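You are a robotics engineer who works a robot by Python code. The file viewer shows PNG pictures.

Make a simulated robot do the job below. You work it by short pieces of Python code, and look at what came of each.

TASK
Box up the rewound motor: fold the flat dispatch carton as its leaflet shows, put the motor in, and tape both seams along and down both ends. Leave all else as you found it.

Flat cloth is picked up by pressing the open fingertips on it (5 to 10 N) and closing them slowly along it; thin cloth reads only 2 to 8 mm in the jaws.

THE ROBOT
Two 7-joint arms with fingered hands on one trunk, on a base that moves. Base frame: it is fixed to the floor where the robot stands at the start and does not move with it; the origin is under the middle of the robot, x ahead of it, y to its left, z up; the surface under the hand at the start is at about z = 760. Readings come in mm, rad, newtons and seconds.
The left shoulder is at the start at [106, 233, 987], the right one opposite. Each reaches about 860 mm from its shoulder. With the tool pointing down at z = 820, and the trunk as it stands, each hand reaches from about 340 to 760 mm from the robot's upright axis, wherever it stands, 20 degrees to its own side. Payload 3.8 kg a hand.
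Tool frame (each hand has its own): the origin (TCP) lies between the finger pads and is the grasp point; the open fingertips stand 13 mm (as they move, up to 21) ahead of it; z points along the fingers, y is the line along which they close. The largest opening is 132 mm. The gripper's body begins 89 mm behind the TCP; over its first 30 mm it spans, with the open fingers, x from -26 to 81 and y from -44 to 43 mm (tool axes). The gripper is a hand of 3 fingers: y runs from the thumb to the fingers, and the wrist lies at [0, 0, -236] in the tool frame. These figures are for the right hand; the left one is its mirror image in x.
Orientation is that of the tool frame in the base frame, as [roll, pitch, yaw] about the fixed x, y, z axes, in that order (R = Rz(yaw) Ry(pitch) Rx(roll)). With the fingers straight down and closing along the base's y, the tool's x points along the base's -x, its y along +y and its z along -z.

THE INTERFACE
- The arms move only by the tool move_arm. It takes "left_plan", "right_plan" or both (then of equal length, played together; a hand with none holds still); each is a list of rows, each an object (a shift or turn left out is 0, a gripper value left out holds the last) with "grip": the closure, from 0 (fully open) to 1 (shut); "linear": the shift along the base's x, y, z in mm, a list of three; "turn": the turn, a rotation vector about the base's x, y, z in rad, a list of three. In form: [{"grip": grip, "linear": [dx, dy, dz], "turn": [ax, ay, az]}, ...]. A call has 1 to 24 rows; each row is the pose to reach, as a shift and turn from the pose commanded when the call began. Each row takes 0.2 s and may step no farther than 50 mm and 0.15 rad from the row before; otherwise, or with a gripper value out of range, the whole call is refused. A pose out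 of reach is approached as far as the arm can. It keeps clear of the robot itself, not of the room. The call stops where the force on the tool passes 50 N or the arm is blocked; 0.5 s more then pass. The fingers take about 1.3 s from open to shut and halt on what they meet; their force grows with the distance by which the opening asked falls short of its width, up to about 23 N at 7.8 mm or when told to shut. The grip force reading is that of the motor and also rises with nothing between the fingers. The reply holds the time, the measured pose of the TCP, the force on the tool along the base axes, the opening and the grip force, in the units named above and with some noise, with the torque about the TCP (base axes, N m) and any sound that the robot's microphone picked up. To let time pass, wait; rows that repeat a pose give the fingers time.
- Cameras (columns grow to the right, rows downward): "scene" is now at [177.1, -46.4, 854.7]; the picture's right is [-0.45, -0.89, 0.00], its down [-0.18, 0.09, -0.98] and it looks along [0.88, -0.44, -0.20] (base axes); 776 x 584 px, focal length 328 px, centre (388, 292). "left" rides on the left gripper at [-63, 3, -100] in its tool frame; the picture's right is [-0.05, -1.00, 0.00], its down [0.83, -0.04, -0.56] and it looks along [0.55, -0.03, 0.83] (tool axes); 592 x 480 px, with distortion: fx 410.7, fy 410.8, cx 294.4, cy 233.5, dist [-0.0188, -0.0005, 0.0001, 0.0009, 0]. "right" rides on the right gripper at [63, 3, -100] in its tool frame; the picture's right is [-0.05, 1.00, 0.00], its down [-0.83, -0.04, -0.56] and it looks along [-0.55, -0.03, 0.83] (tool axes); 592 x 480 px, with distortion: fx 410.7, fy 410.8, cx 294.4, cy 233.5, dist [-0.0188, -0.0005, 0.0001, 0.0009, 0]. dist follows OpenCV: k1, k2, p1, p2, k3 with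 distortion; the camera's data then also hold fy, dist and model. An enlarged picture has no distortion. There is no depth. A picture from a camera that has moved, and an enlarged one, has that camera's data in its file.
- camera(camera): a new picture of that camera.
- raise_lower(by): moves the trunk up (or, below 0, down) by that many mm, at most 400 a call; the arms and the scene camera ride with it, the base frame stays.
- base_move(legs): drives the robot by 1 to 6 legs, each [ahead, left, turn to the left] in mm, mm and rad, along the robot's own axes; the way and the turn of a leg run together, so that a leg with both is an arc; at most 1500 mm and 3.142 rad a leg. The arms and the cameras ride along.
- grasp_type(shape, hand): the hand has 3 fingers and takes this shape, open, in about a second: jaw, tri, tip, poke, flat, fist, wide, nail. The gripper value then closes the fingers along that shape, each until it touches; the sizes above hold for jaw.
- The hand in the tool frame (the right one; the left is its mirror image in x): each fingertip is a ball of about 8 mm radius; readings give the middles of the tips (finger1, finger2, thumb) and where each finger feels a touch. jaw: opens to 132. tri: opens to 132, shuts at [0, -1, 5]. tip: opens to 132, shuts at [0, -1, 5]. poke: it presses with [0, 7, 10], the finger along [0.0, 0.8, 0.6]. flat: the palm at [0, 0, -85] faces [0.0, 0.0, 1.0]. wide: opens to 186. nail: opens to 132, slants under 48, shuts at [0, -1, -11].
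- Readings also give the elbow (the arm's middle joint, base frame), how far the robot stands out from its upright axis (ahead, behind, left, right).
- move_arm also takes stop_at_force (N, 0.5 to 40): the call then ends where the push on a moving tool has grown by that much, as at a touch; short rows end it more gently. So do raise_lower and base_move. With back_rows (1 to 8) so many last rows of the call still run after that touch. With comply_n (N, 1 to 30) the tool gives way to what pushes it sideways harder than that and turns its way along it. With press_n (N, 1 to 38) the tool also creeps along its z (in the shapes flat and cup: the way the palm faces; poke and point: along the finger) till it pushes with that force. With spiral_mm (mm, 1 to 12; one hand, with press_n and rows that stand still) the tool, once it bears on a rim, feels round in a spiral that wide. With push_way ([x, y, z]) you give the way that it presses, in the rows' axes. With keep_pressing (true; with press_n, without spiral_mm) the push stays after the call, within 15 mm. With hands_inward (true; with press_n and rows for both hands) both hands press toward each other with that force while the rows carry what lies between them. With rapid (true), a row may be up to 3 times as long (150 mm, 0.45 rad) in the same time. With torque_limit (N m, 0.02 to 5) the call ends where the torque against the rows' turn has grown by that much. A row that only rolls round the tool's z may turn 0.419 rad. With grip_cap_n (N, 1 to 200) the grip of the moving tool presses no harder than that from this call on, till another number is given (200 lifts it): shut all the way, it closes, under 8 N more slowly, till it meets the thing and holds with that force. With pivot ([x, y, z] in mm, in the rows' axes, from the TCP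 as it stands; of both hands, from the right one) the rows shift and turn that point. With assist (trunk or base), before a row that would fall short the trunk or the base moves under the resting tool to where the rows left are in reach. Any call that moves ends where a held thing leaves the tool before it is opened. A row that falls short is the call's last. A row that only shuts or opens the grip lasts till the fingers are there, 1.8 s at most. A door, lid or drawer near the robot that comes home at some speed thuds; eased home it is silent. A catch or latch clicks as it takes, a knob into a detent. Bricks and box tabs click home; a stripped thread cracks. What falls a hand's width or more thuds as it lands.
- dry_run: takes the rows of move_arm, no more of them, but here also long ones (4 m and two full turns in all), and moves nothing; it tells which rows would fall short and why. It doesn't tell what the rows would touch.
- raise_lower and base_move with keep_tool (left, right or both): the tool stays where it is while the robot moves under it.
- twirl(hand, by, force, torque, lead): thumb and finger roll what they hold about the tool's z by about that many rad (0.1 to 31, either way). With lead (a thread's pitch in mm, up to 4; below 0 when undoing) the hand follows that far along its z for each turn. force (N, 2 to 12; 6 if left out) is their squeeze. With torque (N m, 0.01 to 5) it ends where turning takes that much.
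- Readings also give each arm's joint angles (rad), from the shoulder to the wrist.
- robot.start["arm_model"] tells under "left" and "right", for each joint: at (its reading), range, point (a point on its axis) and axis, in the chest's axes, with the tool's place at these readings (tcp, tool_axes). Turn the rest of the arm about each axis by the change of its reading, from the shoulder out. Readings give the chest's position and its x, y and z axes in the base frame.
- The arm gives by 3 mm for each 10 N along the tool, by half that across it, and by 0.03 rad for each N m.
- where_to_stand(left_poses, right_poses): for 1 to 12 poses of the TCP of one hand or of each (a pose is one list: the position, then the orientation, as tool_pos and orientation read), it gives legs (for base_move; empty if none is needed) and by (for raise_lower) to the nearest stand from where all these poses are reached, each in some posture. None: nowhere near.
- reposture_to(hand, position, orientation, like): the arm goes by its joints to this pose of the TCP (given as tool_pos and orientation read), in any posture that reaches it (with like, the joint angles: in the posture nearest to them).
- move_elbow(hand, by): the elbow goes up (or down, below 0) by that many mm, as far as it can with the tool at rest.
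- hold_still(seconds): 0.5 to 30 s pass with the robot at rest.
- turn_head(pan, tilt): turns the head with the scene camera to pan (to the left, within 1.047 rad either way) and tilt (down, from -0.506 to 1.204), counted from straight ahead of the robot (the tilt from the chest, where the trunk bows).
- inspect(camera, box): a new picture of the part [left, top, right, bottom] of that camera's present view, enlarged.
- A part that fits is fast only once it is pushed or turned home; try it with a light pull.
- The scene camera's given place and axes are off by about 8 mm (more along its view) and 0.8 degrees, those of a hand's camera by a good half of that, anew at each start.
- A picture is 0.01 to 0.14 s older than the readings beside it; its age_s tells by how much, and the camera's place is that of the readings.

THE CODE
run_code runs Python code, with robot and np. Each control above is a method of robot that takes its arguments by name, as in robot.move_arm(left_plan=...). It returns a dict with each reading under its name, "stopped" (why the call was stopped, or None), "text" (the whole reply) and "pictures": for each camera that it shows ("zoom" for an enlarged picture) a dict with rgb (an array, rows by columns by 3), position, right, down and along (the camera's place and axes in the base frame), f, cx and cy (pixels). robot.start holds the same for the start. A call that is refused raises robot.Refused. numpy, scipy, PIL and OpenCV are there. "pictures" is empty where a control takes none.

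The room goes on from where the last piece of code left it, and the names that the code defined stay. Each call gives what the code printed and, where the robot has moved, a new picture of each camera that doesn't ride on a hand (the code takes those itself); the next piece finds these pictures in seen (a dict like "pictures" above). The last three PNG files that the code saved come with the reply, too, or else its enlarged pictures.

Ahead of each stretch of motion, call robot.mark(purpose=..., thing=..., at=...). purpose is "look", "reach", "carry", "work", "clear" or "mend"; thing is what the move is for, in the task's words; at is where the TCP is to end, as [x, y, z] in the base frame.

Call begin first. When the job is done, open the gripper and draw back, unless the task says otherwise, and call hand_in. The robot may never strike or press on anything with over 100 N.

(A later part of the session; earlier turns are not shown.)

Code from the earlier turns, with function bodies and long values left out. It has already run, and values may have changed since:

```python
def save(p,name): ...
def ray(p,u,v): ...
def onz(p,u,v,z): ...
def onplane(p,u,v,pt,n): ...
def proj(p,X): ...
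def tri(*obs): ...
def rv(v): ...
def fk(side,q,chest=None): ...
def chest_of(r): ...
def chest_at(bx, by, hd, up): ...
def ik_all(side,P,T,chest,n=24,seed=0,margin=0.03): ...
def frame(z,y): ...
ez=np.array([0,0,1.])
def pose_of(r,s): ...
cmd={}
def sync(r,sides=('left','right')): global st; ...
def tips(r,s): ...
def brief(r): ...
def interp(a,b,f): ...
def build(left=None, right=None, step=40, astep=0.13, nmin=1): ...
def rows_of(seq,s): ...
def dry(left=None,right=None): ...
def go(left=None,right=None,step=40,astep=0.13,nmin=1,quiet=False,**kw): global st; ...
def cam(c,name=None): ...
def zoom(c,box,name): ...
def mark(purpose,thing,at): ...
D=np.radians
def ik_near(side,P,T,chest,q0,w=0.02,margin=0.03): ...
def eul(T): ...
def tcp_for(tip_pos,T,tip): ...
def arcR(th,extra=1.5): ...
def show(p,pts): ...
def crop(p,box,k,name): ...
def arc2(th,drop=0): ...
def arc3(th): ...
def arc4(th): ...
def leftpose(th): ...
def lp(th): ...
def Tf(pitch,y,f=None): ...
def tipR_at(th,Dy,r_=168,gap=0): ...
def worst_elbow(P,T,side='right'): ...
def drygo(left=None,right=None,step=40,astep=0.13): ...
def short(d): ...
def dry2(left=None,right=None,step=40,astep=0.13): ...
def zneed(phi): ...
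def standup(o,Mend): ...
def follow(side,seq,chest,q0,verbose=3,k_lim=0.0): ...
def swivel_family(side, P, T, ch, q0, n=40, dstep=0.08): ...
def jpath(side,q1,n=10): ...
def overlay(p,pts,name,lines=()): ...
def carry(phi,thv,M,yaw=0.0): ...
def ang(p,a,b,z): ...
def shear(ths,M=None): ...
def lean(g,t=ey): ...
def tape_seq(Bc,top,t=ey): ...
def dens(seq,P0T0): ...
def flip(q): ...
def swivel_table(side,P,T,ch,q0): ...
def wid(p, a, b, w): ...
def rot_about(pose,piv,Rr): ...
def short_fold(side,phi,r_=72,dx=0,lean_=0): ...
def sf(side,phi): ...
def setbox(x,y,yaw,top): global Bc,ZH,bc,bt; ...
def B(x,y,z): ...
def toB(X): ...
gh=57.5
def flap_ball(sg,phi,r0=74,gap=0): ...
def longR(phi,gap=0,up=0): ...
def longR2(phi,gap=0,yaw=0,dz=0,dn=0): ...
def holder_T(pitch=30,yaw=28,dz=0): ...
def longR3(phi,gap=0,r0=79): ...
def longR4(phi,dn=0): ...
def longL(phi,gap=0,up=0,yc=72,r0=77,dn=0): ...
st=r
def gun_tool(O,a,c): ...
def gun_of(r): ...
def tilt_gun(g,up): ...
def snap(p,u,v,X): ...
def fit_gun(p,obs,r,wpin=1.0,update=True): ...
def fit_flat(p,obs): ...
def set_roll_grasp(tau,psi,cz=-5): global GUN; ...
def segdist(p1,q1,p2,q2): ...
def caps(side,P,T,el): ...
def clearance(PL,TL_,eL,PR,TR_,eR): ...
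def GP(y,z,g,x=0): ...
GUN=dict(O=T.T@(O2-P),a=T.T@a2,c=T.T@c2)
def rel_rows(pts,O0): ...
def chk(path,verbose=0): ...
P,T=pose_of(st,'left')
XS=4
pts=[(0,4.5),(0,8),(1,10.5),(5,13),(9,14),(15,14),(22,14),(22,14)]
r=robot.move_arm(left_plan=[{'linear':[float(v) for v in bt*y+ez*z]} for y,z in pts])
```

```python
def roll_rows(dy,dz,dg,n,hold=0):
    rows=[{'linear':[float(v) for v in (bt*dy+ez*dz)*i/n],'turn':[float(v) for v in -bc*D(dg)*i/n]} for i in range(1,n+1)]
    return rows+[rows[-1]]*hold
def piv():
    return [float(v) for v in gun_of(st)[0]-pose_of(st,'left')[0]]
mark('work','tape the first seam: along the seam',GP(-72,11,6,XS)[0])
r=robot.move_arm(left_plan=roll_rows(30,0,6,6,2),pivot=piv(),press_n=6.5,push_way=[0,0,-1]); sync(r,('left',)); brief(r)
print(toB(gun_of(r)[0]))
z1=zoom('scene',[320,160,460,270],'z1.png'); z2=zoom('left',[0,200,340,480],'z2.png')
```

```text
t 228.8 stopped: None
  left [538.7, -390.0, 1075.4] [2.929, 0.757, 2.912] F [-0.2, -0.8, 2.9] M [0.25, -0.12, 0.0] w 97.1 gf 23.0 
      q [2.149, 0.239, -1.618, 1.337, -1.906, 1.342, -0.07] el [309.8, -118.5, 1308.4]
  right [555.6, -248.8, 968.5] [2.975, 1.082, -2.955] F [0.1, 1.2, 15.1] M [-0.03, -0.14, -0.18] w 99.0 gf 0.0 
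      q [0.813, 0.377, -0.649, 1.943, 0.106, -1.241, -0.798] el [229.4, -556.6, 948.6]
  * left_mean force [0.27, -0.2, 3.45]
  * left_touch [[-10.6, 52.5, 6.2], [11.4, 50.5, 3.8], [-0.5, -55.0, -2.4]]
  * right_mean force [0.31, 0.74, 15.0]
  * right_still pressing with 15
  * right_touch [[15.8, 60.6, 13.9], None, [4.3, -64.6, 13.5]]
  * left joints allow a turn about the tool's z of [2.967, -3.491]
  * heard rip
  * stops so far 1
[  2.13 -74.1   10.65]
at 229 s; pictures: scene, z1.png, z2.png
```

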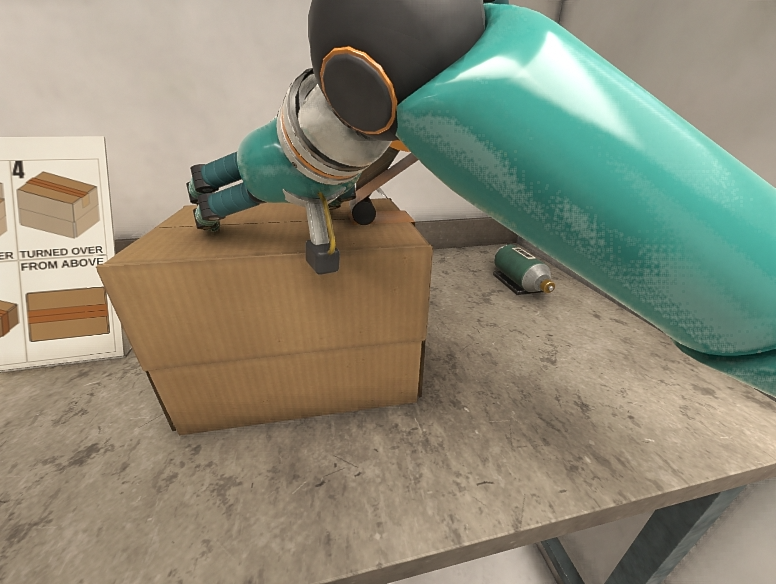

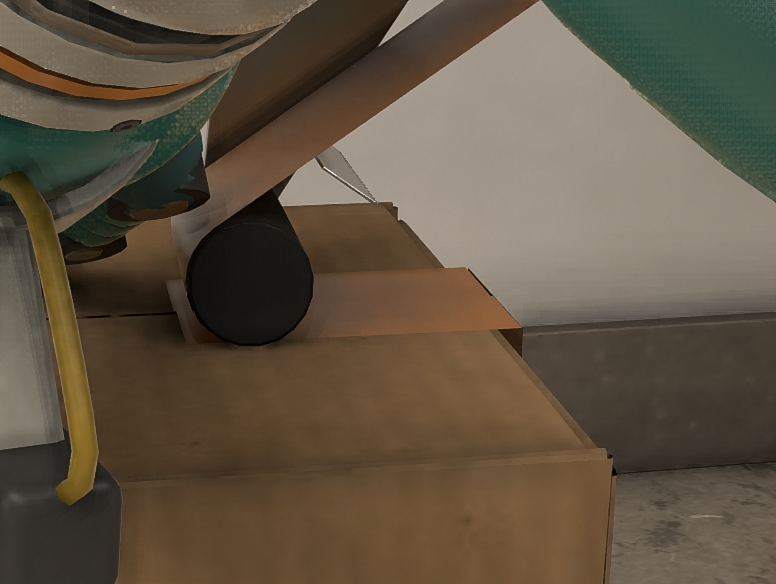

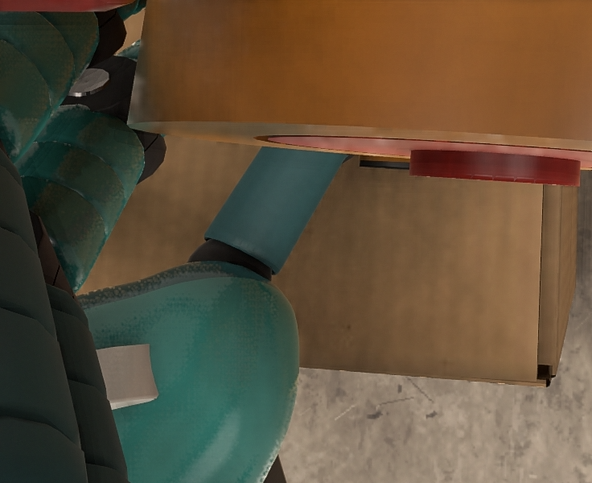

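```python
print(gh)
Th=holder_T(30,8); f_=np.array([12,gh,5.]); t_=np.array([0,-gh-1,4.])
Ph=B(-56,8,8)-Th@((f_+t_)/2); print(Ph,toB(Ph+Th@f_),toB(Ph+Th@t_))
PR,TR=pose_of(st,'right'); print(toB(PR+TR@f_),toB(PR+TR@t_))
ch=chest_of(st)
rp=[(PR+ez*8+bt*3,TR,None),interp((PR+ez*8+bt*8,TR),(Ph+ez*8,Th),0.6)+(None,),(Ph+ez*3,Th,None)]
fr=follow('right',dens(rp,cmd['right']),ch,st['right_joint angles'],verbose=2)
print(short(dry2(right=rp)))
lp=[GP(0,11,15,XS),GP(70,11,28,XS),GP(130,11,40,XS),GP(143,-5,48,XS),GP(143,-60,58,XS)]
seq=dens(lp,cmd['left']); fo=follow('left',seq,ch,st['left_joint angles'],verbose=1)
for w,f in zip(seq,fo): print(toB(w[0]).round(),clearance(w[0],w[1],f[1],Ph,Th,fr[-1][1]))
print(short(dry2(left=lp)))
```

```text
57.5
[ 495.03 -251.35  968.46] [-63.54  65.82   8.  ] [-48.46 -49.82   8.  ]
[-21.64  68.31   7.07] [ 30.28 -36.1    9.09]
    right 0 [ 0.83  0.37 -0.64  1.94  0.11 -1.26 -0.8 ] [ 233. -556.  950.] 
    right 2 [ 0.81  0.26 -0.7   2.03 -0.12 -1.53 -0.66] [ 223. -522.  934.] 
    right 4 [ 0.79  0.19 -0.76  2.05 -0.26 -1.69 -0.59] [ 215. -501.  926.] 
every row is in reach
    left 0 [ 2.13  0.36 -1.62  1.47 -1.93  1.31 -0.03] [ 315.  -78. 1314.] 
    left 1 [ 2.11  0.48 -1.61  1.59 -1.95  1.27  0.01] [ 319.  -38. 1318.] 
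    left 2 [ 2.08  0.6  -1.61  1.68 -1.97  1.22  0.03] [ 318.    1. 1320.] 
    left 3 [ 2.04  0.73 -1.6   1.78 -2.    1.15  0.05] [ 313.   45. 1317.] 
    left 4 [ 2.    0.86 -1.58  1.86 -2.02  1.08  0.05] [ 303.   87. 1312.] 
    left 5 [ 1.96  0.99 -1.57  1.91 -2.02  0.99  0.03] [ 288.  126. 1306.] 
    left 6 [ 1.91  1.09 -1.56  1.95 -2.02  0.91  0.  ] [ 272.  158. 1299.] 
    left 7 [ 1.87  1.19 -1.55  1.97 -1.99  0.81 -0.05] [ 253.  186. 1292.] 
    left 8 [ 1.83  1.29 -1.55  1.97 -1.93  0.7  -0.12] [ 233.  209. 1286.] 
    left 9 [ 1.77  1.34 -1.55  1.96 -1.91  0.61 -0.14] [ 222.  223. 1277.] 
    left 10 [ 1.72  1.38 -1.56  1.95 -1.87  0.5  -0.18] [ 211.  234. 1269.] 
    left 11 [ 1.62  1.39 -1.57  1.93 -1.91  0.36 -0.16] [ 207.  242. 1251.] 
    left 12 [ 1.53  1.39 -1.59  1.89 -1.91  0.2  -0.17] [ 205.  247. 1233.] 
[ -0. -96. 125.] (78, 'f', 'box')
[  1. -64. 127.] (64, 'box', 'box')
[  2. -33. 130.] (50, 'box', 'box')
[  2.  -1. 131.] (48, 'box', 'box')
[  2.  32. 133.] (61, 'box', 'box')
[  2.  64. 134.] (84, 'box', 'box')
[  2.  93. 134.] (102, 'box', 'f')
[  2. 121. 133.] (116, 'box', 'f')
[  2. 150. 133.] (128, 'th', 'f')
[  2. 165. 123.] (127, 'th', 'f')
[  2. 180. 113.] (128, 'th', 'f')
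[  2. 190.  81.] (115, 'th', 'f')
[  2. 200.  50.] (107, 'th', 'f')
every row is in reach
at 229 s; pictures: scene
```

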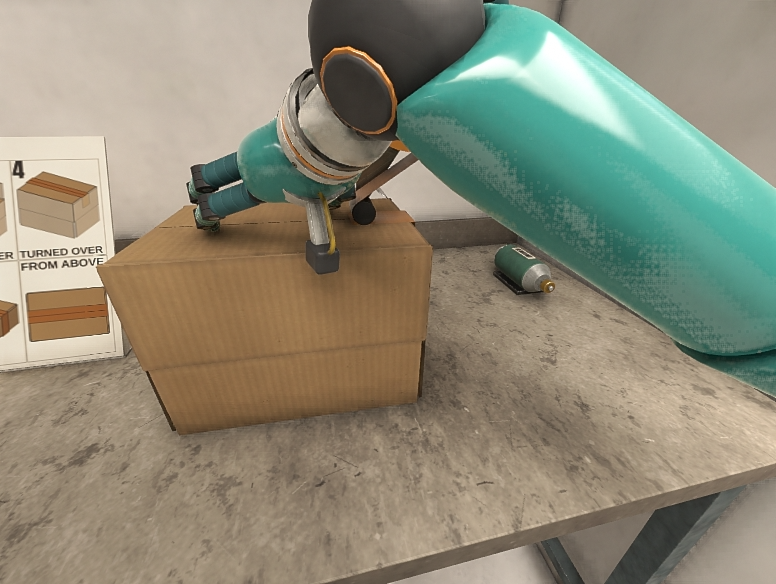

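```python
mark('work','hold the carton by its near flap, clear of the seam',Ph)
r=robot.move_arm(right_plan=[{'linear':[0,0,v]} for v in (6.,12.,18.)]); sync(r,('right',)); brief(r)
PR,TR=pose_of(r,'right'); print(toB(PR+TR@f_),toB(PR+TR@t_))
z1=zoom('scene',[90,160,460,300],'z1.png')
```

```text
t 230.5 stopped: None
  left [539.2, -390.3, 1075.4] [2.93, 0.757, 2.91] F [0.1, 0.4, 3.2] M [0.33, -0.06, -0.03] w 96.9 gf 22.7 
      q [2.15, 0.237, -1.618, 1.337, -1.904, 1.344, -0.07] el [309.8, -118.5, 1308.4]
  right [556.2, -249.0, 977.5] [2.979, 1.063, -2.951] F [0.3, 0.3, 0.5] M [-0.02, -0.01, 0.01] w 98.7 gf 0.0 
      q [0.838, 0.379, -0.637, 1.951, 0.14, -1.285, -0.803] el [235.8, -562.1, 955.3]
  * left_touch [[-10.7, 52.4, 6.3], [10.8, 51.0, 4.6], [0.1, -54.9, -1.9]]
  * right joints allow a turn about the tool's z of [1.571, -3.491]
  * stops so far 1
[-21.2   68.09  16.14] [ 30.8  -36.28  17.98]
at 231 s; pictures: scene, z1.png
```

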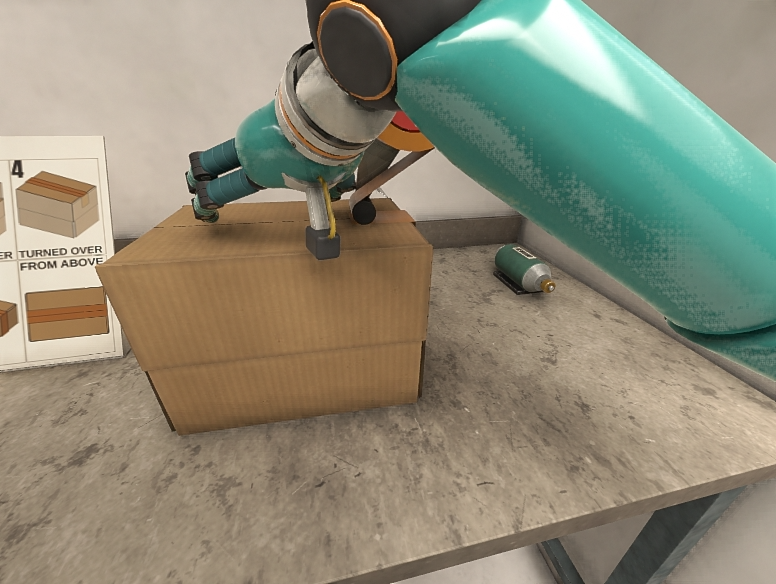

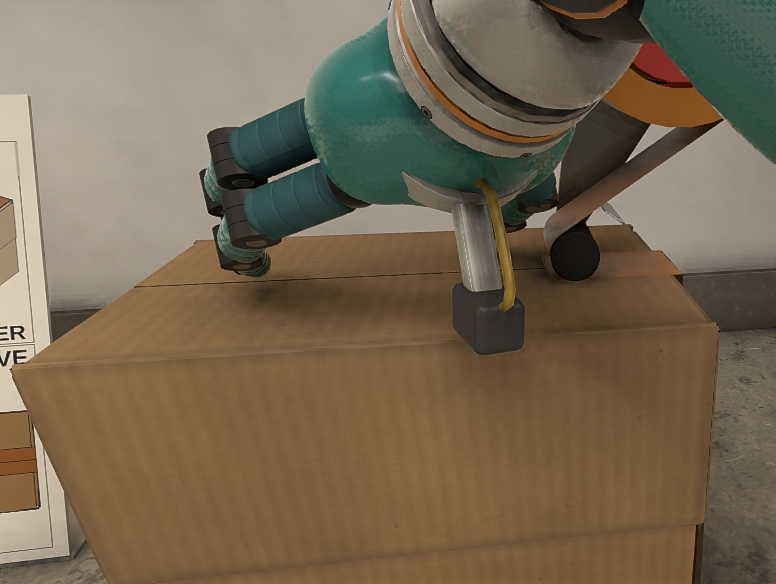

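```python
PR,TR=cmd['right']
rp=[interp((PR+bt*6,TR),(Ph+ez*8,Th),0.55)+(None,),(Ph+ez*6,Th,None),(Ph+ez*0,Th,None)]
r=go(right=rp,step=20,quiet=True); print(r['right_force'],r['left_force'])
r=robot.move_arm(right_plan=[{'linear':[0,0,0]}]*6,press_n=14,push_way=[0,0,-1],keep_pressing=True); sync(r,('right',)); brief(r)
PR,TR=pose_of(r,'right'); print(toB(PR+TR@f_),toB(PR+TR@t_))
z1=zoom('scene',[90,160,460,300],'z1.png')
```

```text
[0.4, -0.2, 6.9] [0.0, -0.9, 3.8]
t 233.6 stopped: None
  left [538.5, -390.4, 1075.1] [2.929, 0.757, 2.91] F [-0.5, -0.5, 4.3] M [0.34, -0.13, 0.01] w 96.8 gf 22.7 
      q [2.149, 0.236, -1.618, 1.333, -1.904, 1.344, -0.072] el [309.8, -118.5, 1308.4]
  right [492.4, -251.0, 968.9] [2.986, 1.05, 3.0] F [-1.0, -0.2, 15.0] M [-0.63, -0.09, -0.04] w 99.3 gf 0.1 
      q [0.791, 0.195, -0.782, 2.053, -0.279, -1.689, -0.578] el [216.5, -502.7, 925.6]
  * left_mean force [-0.29, -0.22, 4.79]
  * left_touch [[-10.6, 51.9, 6.2], [11.0, 50.7, 4.4], [-0.2, -55.0, -2.1]]
  * right_mean force [0.08, -0.03, 12.88]
  * right_still pressing with 14
  * right_touch [[16.3, 62.1, 12.1], None, [5.2, -65.0, 12.7]]
  * right joints allow a turn about the tool's z of [1.222, -3.491]
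  * stops so far 1
[-65.78  65.85   7.47] [-51.34 -49.86   9.42]
at 234 s; pictures: scene, z1.png
```

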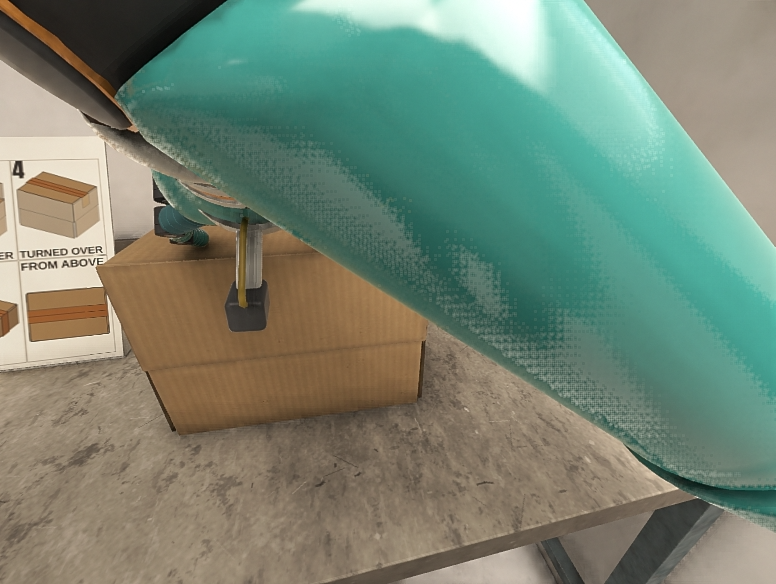

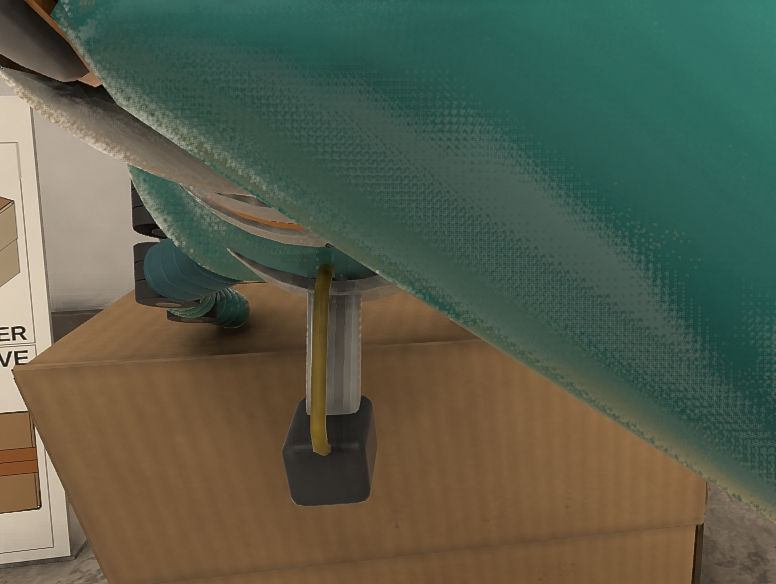

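```python
mark('work','tape the first seam: along the seam',GP(108,11,38,XS)[0])
r=robot.move_arm(left_plan=roll_rows(182,0,32,20,1),pivot=piv(),press_n=7.5,push_way=[0,0,-1]); sync(r,('left',)); brief(r)
print(toB(gun_of(r)[0]))
z1=zoom('scene',[60,150,260,300],'z1.png'); pl=cam('left','l.png'); pr=cam('right','r.png')
```

```text
t 238.3 stopped: None
  left [561.3, -141.0, 1084.0] [-2.594, 0.681, -2.86] F [-0.4, 0.1, 3.6] M [-0.19, -0.05, 0.0] w 96.7 gf 22.9 
      q [1.803, 1.215, -1.492, 1.988, -2.014, 0.798, -0.035] el [251.8, 194.6, 1280.5]
  right [492.2, -251.3, 969.1] [2.978, 1.051, 3.0] F [-0.3, -1.7, 14.8] M [-0.65, -0.13, 0.04] w 99.0 gf 0.1 
      q [0.787, 0.197, -0.782, 2.056, -0.278, -1.686, -0.578] el [215.4, -501.2, 924.5]
  * left_touch [[-11.0, 51.8, 5.5], [10.6, 50.4, 3.6], [-0.3, -55.1, -1.8]]
  * right_still pressing with 14
  * right_touch [[16.3, 59.5, 14.0], None, [5.1, -63.7, 13.3]]
  * left joints allow a turn about the tool's z of [4.014, -4.014]
  * heard rip, rip, rip
  * stops so far 1
[  2.16 107.25   8.58]
at 238 s; pictures: scene, z1.png, l.png, r.png
```

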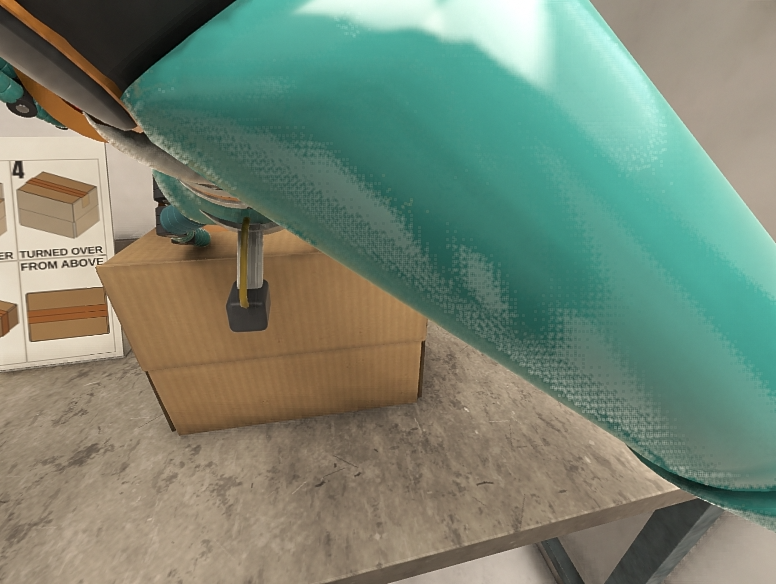

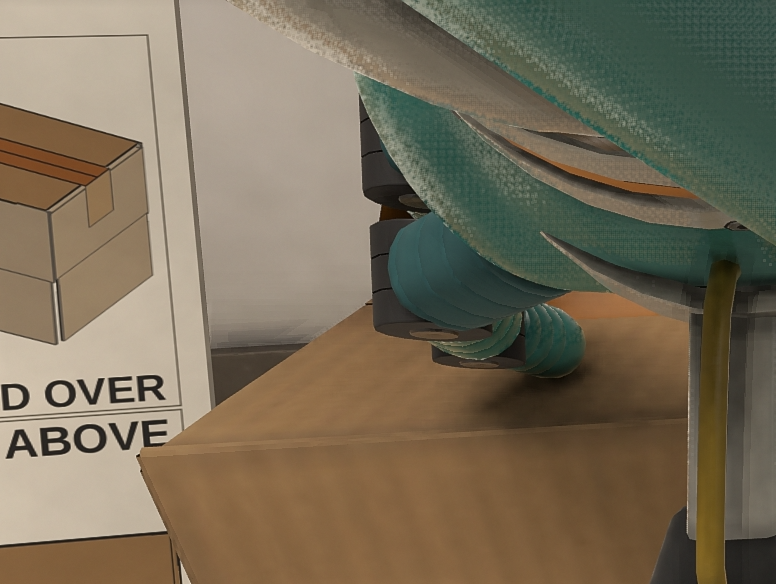

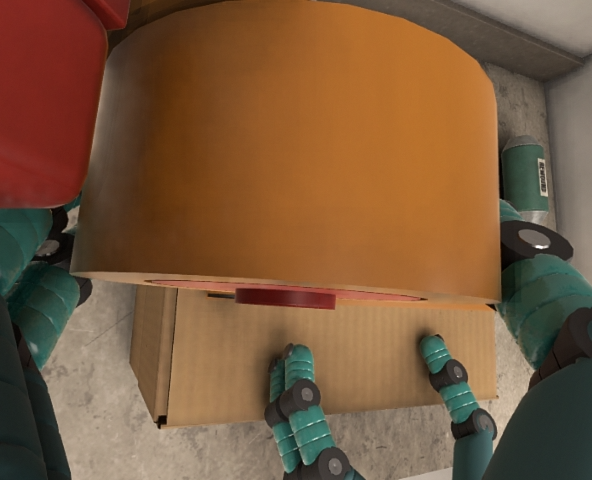

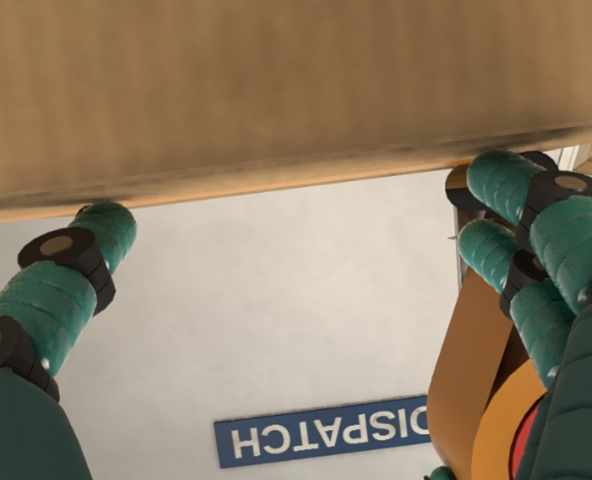

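```python
z2=zoom('left',[115,270,255,435],'z2.png')
for g in (58,65,72,80):
    lp=[GP(127,11,45,XS),GP(143,-5,g-5,XS),GP(143,-65,g,XS)]
    seq=dens(lp,cmd['left']); fo=follow('left',seq,chest_of(st),st['left_joint angles'],verbose=0)
    print(g,[list(f[0][4:].round(2)) for f in fo][::2],fo[-1][0],fo[-1][1].round(),lp[-1][0].round()); print(short(dry2(left=lp)))
```

```text
58 [[np.float64(-1.92), np.float64(0.64), np.float64(-0.13)], [np.float64(-1.81), np.float64(0.42), np.float64(-0.24)], [np.float64(-1.95), np.float64(0.23), np.float64(-0.16)]] [ 1.46  1.39 -1.52  1.9  -1.95  0.23 -0.16] [ 206.  251. 1224.] [570. -65. 998.]
every row is in reach
65 [[np.float64(-1.92), np.float64(0.64), np.float64(-0.13)], [np.float64(-1.78), np.float64(0.39), np.float64(-0.25)], [np.float64(-1.53), np.float64(0.17), np.float64(-0.51)]] [ 1.34  1.4  -1.44  1.85 -1.35  0.12 -0.74] [ 196.  259. 1206.] [571. -52. 990.]
every row is in reach
72 [[np.float64(-1.92), np.float64(0.64), np.float64(-0.13)], [np.float64(-1.64), np.float64(0.29), np.float64(-0.37)], [np.float64(-1.02), np.float64(0.19), np.float64(-1.05)]] [ 1.    1.35 -1.06  1.77 -0.92  0.21 -1.23] [ 177.  269. 1151.] [572. -40. 981.]
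every row is in reach
80 [[np.float64(-1.92), np.float64(0.64), np.float64(-0.13)], [np.float64(-1.76), np.float64(0.36), np.float64(-0.25)], [np.float64(-1.09), np.float64(0.21), np.float64(-0.91)], [np.float64(-0.77), np.float64(0.29), np.float64(-1.35)]] [ 0.75  1.25 -0.78  1.68 -0.72  0.33 -1.48] [ 160.  268. 1098.] [573. -28. 968.]
every row is in reach
at 238 s; pictures: scene, z2.png
```

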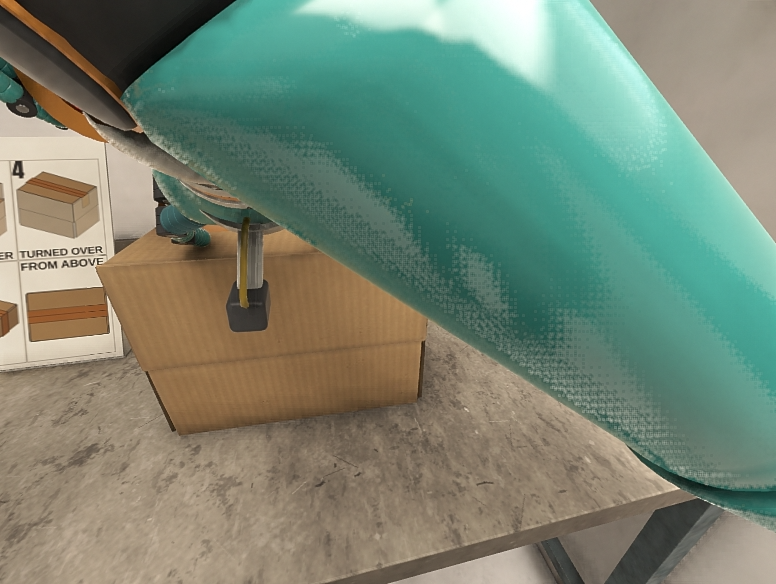

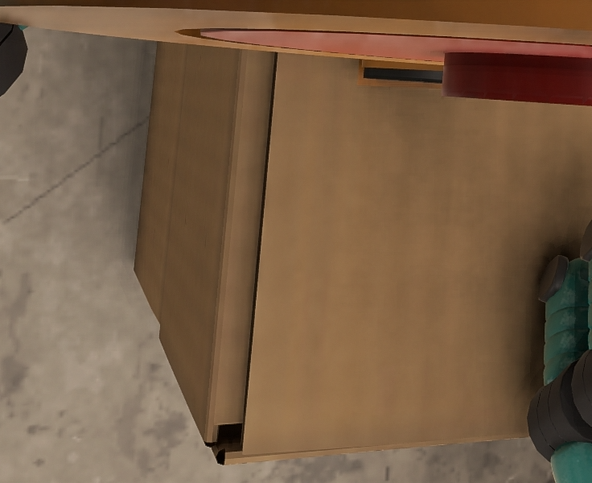

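```python
print('flap end',toB(onz(z2,275,56,952)),toB(onz(z2,245,440,952)),'wall edge',toB(onz(z2,237,56,948)),toB(onz(z2,207,438,948)))
o,d=ray(z2,364,75); O,a,c=gun_of(st)
# roller silhouette: centre at z=12.3-1 ; distance of ray from centre = 12.3
for zc in (10.5,11.5):
    X=onz(z2,364,75,953+zc); sl=(d@bt)/(-d[2]); print('roller centre y',toB(X)[1]-12.3*np.sqrt(1+sl**2),'x',toB(X)[0])
print(toB(O))
def Cmat(g):
    g=D(g); ry=-(106*np.sin(g)-62*np.cos(g)); rz=-(106*np.cos(g)+62*np.sin(g)); p=np.array([-rz,ry])
    return 0.065e-3*np.outer(p,p)+np.diag([0.15,0.35])
print(Cmat(0),Cmat(38),Cmat(62))
```

```text
flap end [-17.94 131.37  -1.  ] [-87.35 130.68  -1.  ] wall edge [-18.2  137.82  -5.  ] [-87.53 136.79  -5.  ]
roller centre y 104.06071933064852 x -20.928198981091953
roller centre y 104.31164835859889 x -20.944004102895892
[  2.16 107.25   8.58]
[[0.88 0.43]
 [0.43 0.6 ]] [[ 1.11 -0.13]
 [-0.13  0.37]] [[ 0.86 -0.44]
 [-0.44  0.62]]
at 238 s; pictures: none, as the robot has not moved
```

```python
def corner_rows(way,N=7.3,extra=(0.15,0)):
    # way: list of (y,z,theta_deg,lean); first entry = present state
    def cm(y,z,th,g):
        F=N*np.array([np.sin(D(th)),np.cos(D(th))]); return np.array([y,z])-(Cmat(g)+np.diag(extra))@F
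    c0=cm(*way[0]); g0=way[0][3]; rows=[]
    for w in way[1:]:
        d=cm(*w)-c0; rows.append({'linear':[float(v) for v in bt*d[0]+ez*d[1]],'turn':[float(v) for v in -bc*D(w[3]-g0)]})
    return rows
def arc(cy,cz,th): return (cy+12.3*np.sin(D(th)),cz+12.3*np.cos(D(th)),th)
way=[(104.2,11.3,0,38),(111,11.3,0,41),(118,11.3,0,44),(125,11.3,0,47),(131.5,11.3,0,50),arc(131.5,-1,20)+(52,),arc(131.5,-1,38)+(54,),(140.8,7,32,56),arc(138.2,-5,35)+(58,),arc(138.2,-5,55)+(60,),arc(138.2,-5,73)+(61,),arc(138.2,-5,90)+(62,),(150.5,-10,90,62),(150.5,-14,90,62)]
rows=corner_rows(way)
for w,x in zip(way[1:],rows): print(np.round(w,1),np.round(x['linear'],1))
mark('work','tape the first seam: over the far edge on to the end wall',GP(150,-14,62,XS)[0])
r=robot.move_arm(left_plan=rows,pivot=piv()); sync(r,('left',)); brief(r)
print(toB(gun_of(r)[0]))
z1=zoom('scene',[20,130,220,330],'z1.png'); pl=cam('left','l.png')
```

```text
[111.   11.3   0.   41. ] [ 0.6  7.1 -0.1]
[118.   11.3   0.   44. ] [ 1.3 14.4 -0.3]
[125.   11.3   0.   47. ] [ 1.9 21.7 -0.5]
[131.5  11.3   0.   50. ] [ 2.5 28.5 -0.7]
[135.7  10.6  20.   52. ] [ 2.6 29.9 -0.5]
[139.1   8.7  38.   54. ] [ 2.7 30.8 -1.2]
[140.8   7.   32.   56. ] [ 2.9 33.7 -3.4]
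[145.3   5.1  35.   58. ] [ 3.3 37.9 -5.2]
[148.3   2.1  55.   60. ] [ 3.4 38.5 -6.5]
[150.   -1.4  73.   61. ] [ 3.4 38.4 -8.3]
[150.5  -5.   90.   62. ] [  3.3  37.8 -10.4]
[150.5 -10.   90.   62. ] [  3.3  37.8 -15.4]
[150.5 -14.   90.   62. ] [  3.3  37.8 -19.4]
t 241.3 stopped: None
  left [570.0, -52.0, 1045.6] [-2.158, 0.484, -2.61] F [0.9, 4.1, -1.5] M [0.14, 0.0, 0.06] w 96.6 gf 23.1 
      q [1.497, 1.454, -1.485, 1.892, -1.497, 0.229, -0.534] el [186.5, 260.7, 1241.0]
  right [492.7, -251.0, 969.1] [2.978, 1.05, 2.998] F [0.1, -1.2, 13.4] M [-0.58, -0.1, 0.01] w 99.8 gf 0.0 
      q [0.778, 0.197, -0.784, 2.047, -0.274, -1.679, -0.572] el [212.2, -501.3, 929.5]
  * left_touch [[-11.2, 52.8, 4.8], [11.0, 52.2, 3.6], [0.3, -53.1, -0.8]]
  * right_still pressing with 14
  * right_touch [[16.4, 61.4, 14.2], None, [5.0, -64.8, 12.6]]
  * left joints allow a turn about the tool's z of [2.443, -6.283]
  * heard rip, rip
  * stops so far 1
[  3.57 149.02 -13.09]
at 241 s; pictures: scene, z1.png, l.png
```

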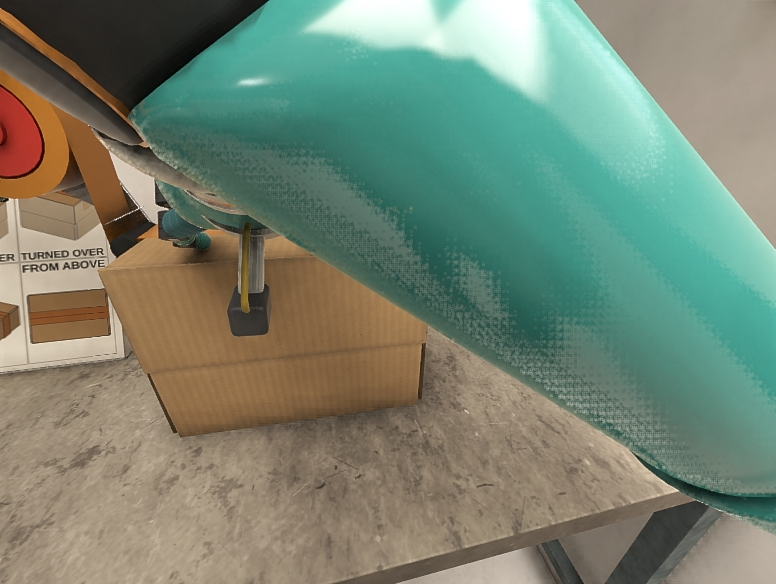

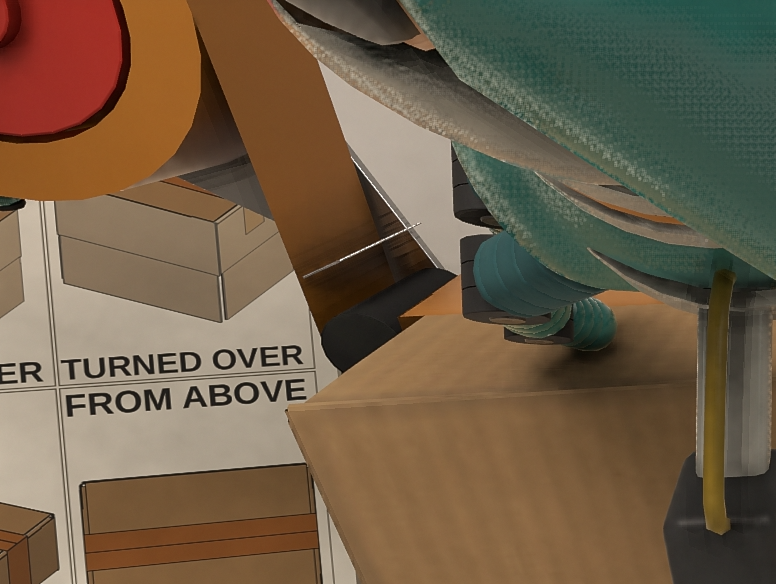

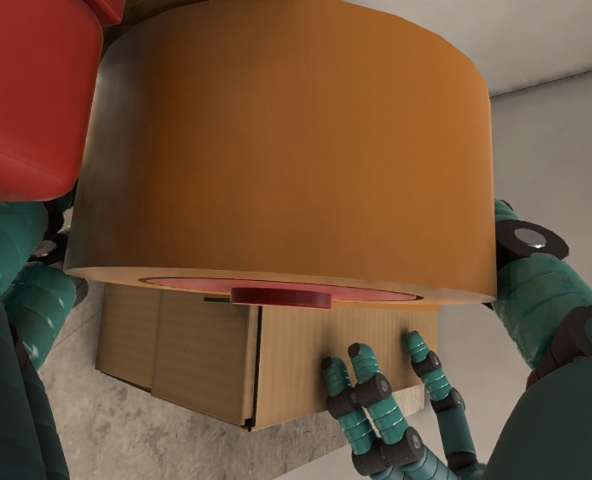

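```python
mark('work','tape the first seam: down the end wall',GP(148,-62,62,XS)[0])
rows=[{'linear':[float(v) for v in -bt*k]} for k in (1.2,2.4,2.4,2.4)]+[{'linear':[float(v) for v in -bt*2.4-ez*6*i]} for i in range(1,9)]
rows+=[rows[-1]]*2
r=robot.move_arm(left_plan=rows,press_n=7.5,push_way=list(map(float,-bt))); sync(r,('left',)); brief(r)
print(toB(gun_of(r)[0]))
z1=zoom('scene',[20,130,220,330],'z1.png'); z2=zoom('left',[120,240,330,440],'z2.png')
```

```text
t 244.3 stopped: None
  left [569.5, -54.2, 997.2] [-2.167, 0.491, -2.609] F [1.3, 5.9, -2.9] M [0.45, -0.11, 0.1] w 97.4 gf 22.9 
      q [1.396, 1.398, -1.485, 1.869, -1.778, 0.166, -0.33] el [197.4, 254.7, 1217.2]
  right [493.9, -250.1, 969.8] [2.983, 1.05, 3.002] F [0.3, -1.5, 12.7] M [-0.59, -0.07, 0.08] w 98.4 gf 0.0 
      q [0.778, 0.197, -0.784, 2.047, -0.276, -1.679, -0.572] el [212.2, -501.3, 929.5]
  * left_mean force [0.59, 6.37, -2.58]
  * left_touch [[-10.6, 54.3, 5.2], [11.1, 53.5, 4.3], [-1.5, -51.7, -2.9]]
  * right_mean force [0.86, -2.74, 13.55]
  * right_still pressing with 14
  * right_touch [[16.0, 62.9, 13.4], None, [5.4, -64.6, 13.5]]
  * left joints allow a turn about the tool's z of [3.84, -3.491]
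  * heard rip
  * stops so far 1
[  3.71 147.92 -62.16]
at 244 s; pictures: scene, z1.png, z2.png
```

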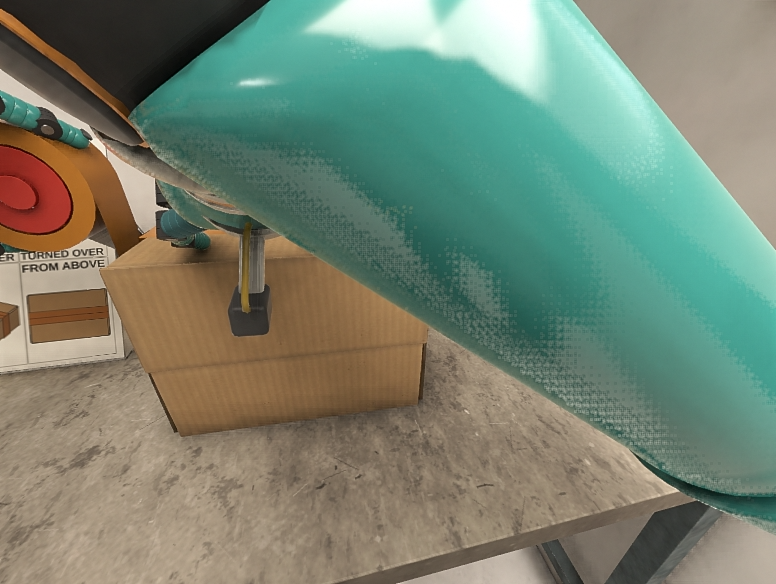

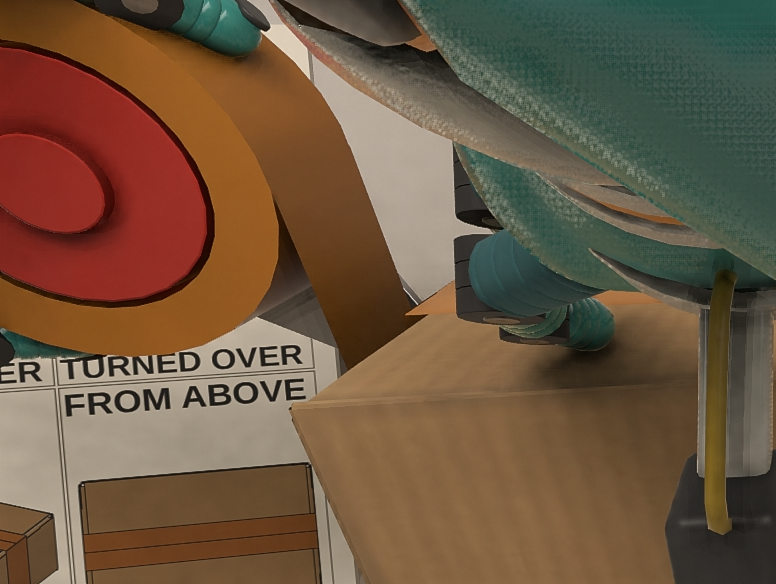

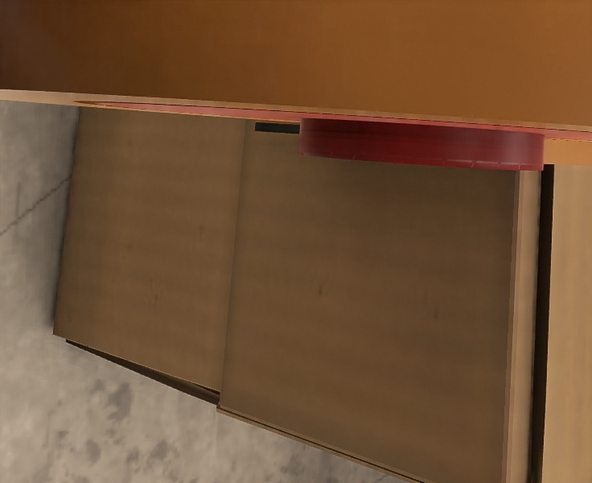

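```python
mark('work','tape the first seam: cut the tape with the blade',GP(148,-78,40,XS)[0])
def R_(dy,dz,dg): return {'linear':[float(v) for v in bt*dy+ez*dz],'turn':[float(v) for v in -bc*D(dg)]}
rows=[R_(0,-5.5,0),R_(0,-11,-1),R_(0,-16,-3)]+[R_(0,-16,-3-3*i) for i in range(1,7)]; rows+=[rows[-1]]*2
r=robot.move_arm(left_plan=rows,pivot=piv(),press_n=7,push_way=list(map(float,-bt))); sync(r,('left',)); brief(r)
O,a,c=gun_of(r); print(toB(O),np.degrees(np.arctan2(a@bt,a[2])))
z1=zoom('scene',[20,130,220,330],'z1.png'); z2=zoom('left',[120,240,330,440],'z2.png')
```

```text
t 247.0 stopped: None
  left [566.4, -91.2, 996.1] [-2.54, 0.664, -2.823] F [-0.3, 2.0, -2.8] M [0.08, 0.0, 0.07] w 97.3 gf 23.2 
      q [1.426, 1.264, -1.347, 1.963, -2.19, 0.667, -0.096] el [232.7, 230.0, 1210.3]
  right [494.1, -251.3, 968.6] [2.977, 1.05, 3.0] F [0.0, -2.4, 14.0] M [-0.63, -0.08, -0.04] w 98.4 gf 0.1 
      q [0.778, 0.199, -0.782, 2.047, -0.272, -1.677, -0.572] el [213.3, -504.4, 928.9]
  * left_mean force [0.22, 1.07, -4.23]
  * left_touch [[-10.5, 53.5, 5.2], [11.3, 51.3, 4.0], [-0.7, -51.9, -3.6]]
  * right_mean force [-0.5, -2.02, 13.74]
  * right_still pressing with 14
  * right_touch [[16.4, 61.4, 14.3], None, [5.5, -64.4, 12.4]]
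  * left joints allow a turn about the tool's z of [3.84, -4.363]
  * stops so far 1
[  2.99 151.76 -78.45] 40.80469893250543
at 247 s; pictures: scene, z1.png, z2.png
```

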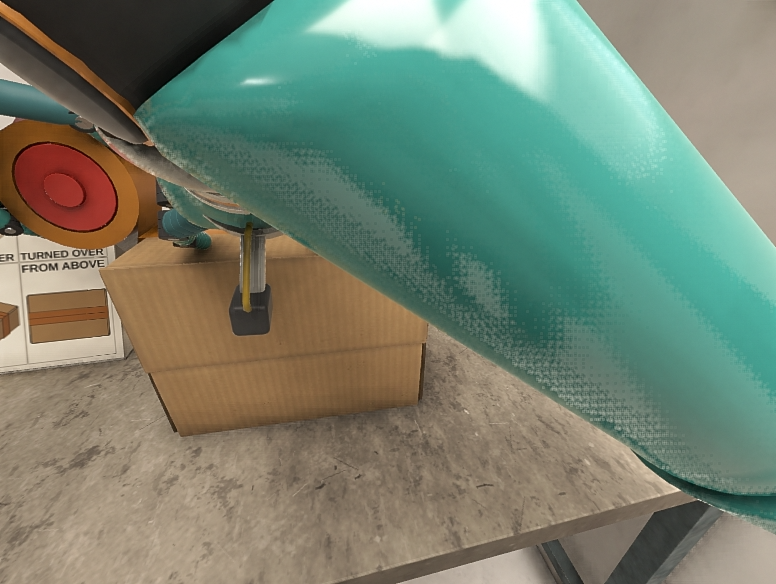

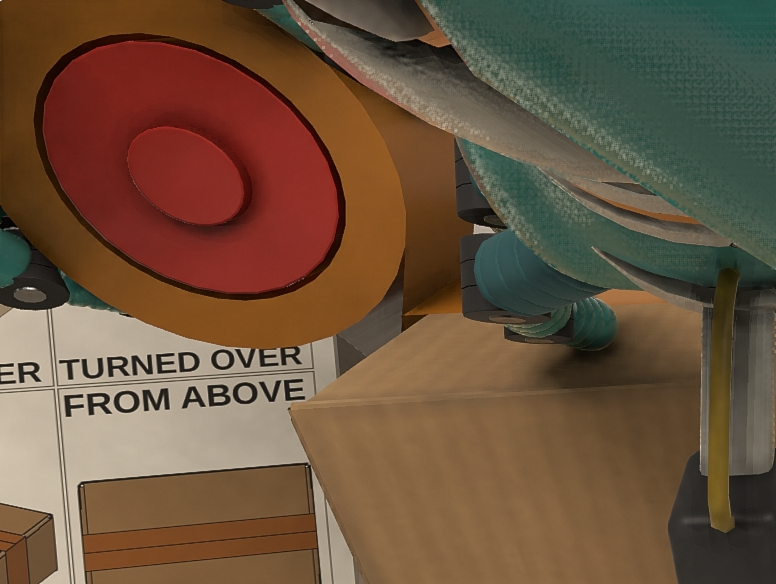

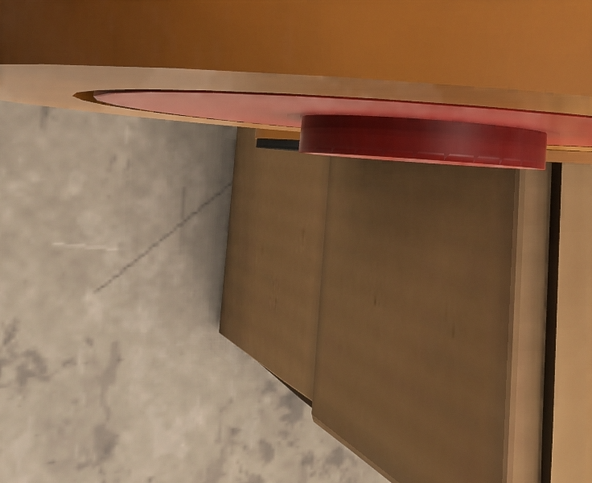

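```python
r=robot.move_arm(left_plan=[R_(0,0,0)]*9,press_n=6,push_way=list(map(float,-bt))); sync(r,('left',)); brief(r)
O,a,c=gun_of(r); print(toB(O),np.degrees(np.arctan2(a@bt,a[2])))
z1=zoom('scene',[20,130,220,330],'z1.png'); z2=zoom('left',[120,240,330,440],'z2.png')
```

```text
t 249.0 stopped: None
  left [567.2, -91.3, 997.5] [-2.551, 0.668, -2.822] F [1.0, 5.4, -3.1] M [0.35, -0.01, 0.11] w 97.2 gf 23.2 
      q [1.429, 1.255, -1.344, 1.967, -2.201, 0.688, -0.084] el [231.2, 227.7, 1209.6]
  right [493.9, -251.0, 968.9] [2.979, 1.052, 2.998] F [-0.2, -1.5, 14.7] M [-0.65, -0.08, -0.01] w 98.7 gf 0.0 
      q [0.778, 0.197, -0.782, 2.047, -0.272, -1.677, -0.572] el [216.3, -504.4, 927.1]
  * left_mean force [0.2, 4.51, -3.41]
  * left_touch [[-10.9, 53.4, 5.2], [11.3, 53.9, 3.7], [-1.3, -52.4, -3.6]]
  * right_mean force [-0.3, -2.16, 13.88]
  * right_still pressing with 14
  * right_touch [[16.2, 61.2, 14.7], None, [4.8, -64.8, 12.6]]
  * left joints allow a turn about the tool's z of [4.014, -4.363]
  * stops so far 1
[  3.99 152.91 -77.25] 40.257097273948936
at 249 s; pictures: scene, z1.png, z2.png
```

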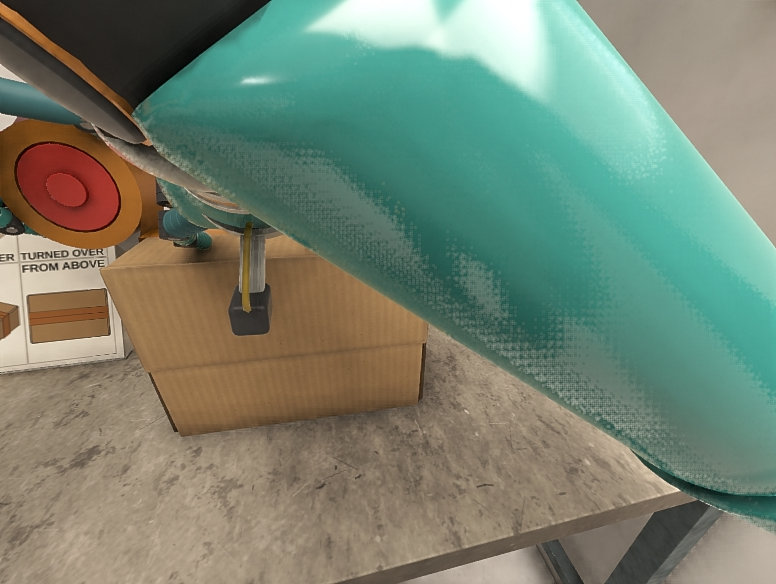

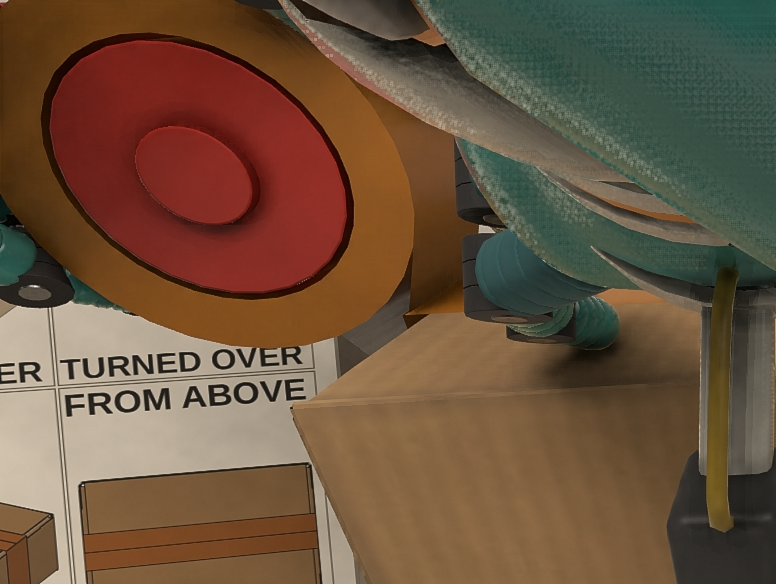

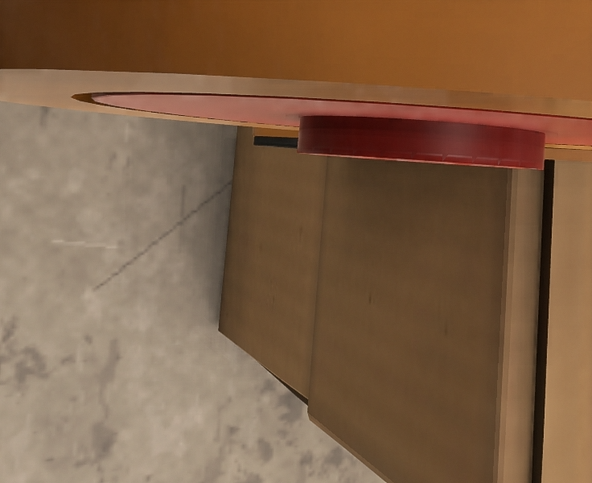

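```python
pts=[(414,230),(409,280),(385,315),(340,340),(290,347),(200,333),(120,300),(400,165),(370,115),(330,75)]
Q=np.array([toB(onplane(z1,u,v,B(-20,0,0),bc)) for u,v in pts])[:,1:]
A=np.c_[2*Q,np.ones(len(Q))]; s=np.linalg.lstsq(A,(Q**2).sum(1),rcond=None)[0]; print('roll centre',s[:2],'r',np.sqrt(s[2]+s[0]**2+s[1]**2))
print('tape corner',toB(onplane(z1,407,315,B(-20,0,0),bc)),'near corner',toB(onplane(z1,292,408,B(-88,0,0),bc)))
print('TCP',toB(pose_of(st,'left')[0]))
z3=zoom('scene',[95,205,175,275],'z3.png')
z2=zoom('left',[195,275,345,320],'z2.png')
```

```text
roll centre [178.54  42.28] r 51.35309076131768
tape corner [-20.   141.11   0.19] near corner [-88.   139.52  -2.33]
TCP [  1.09 173.45  44.5 ]
at 249 s; pictures: z3.png, z2.png
```

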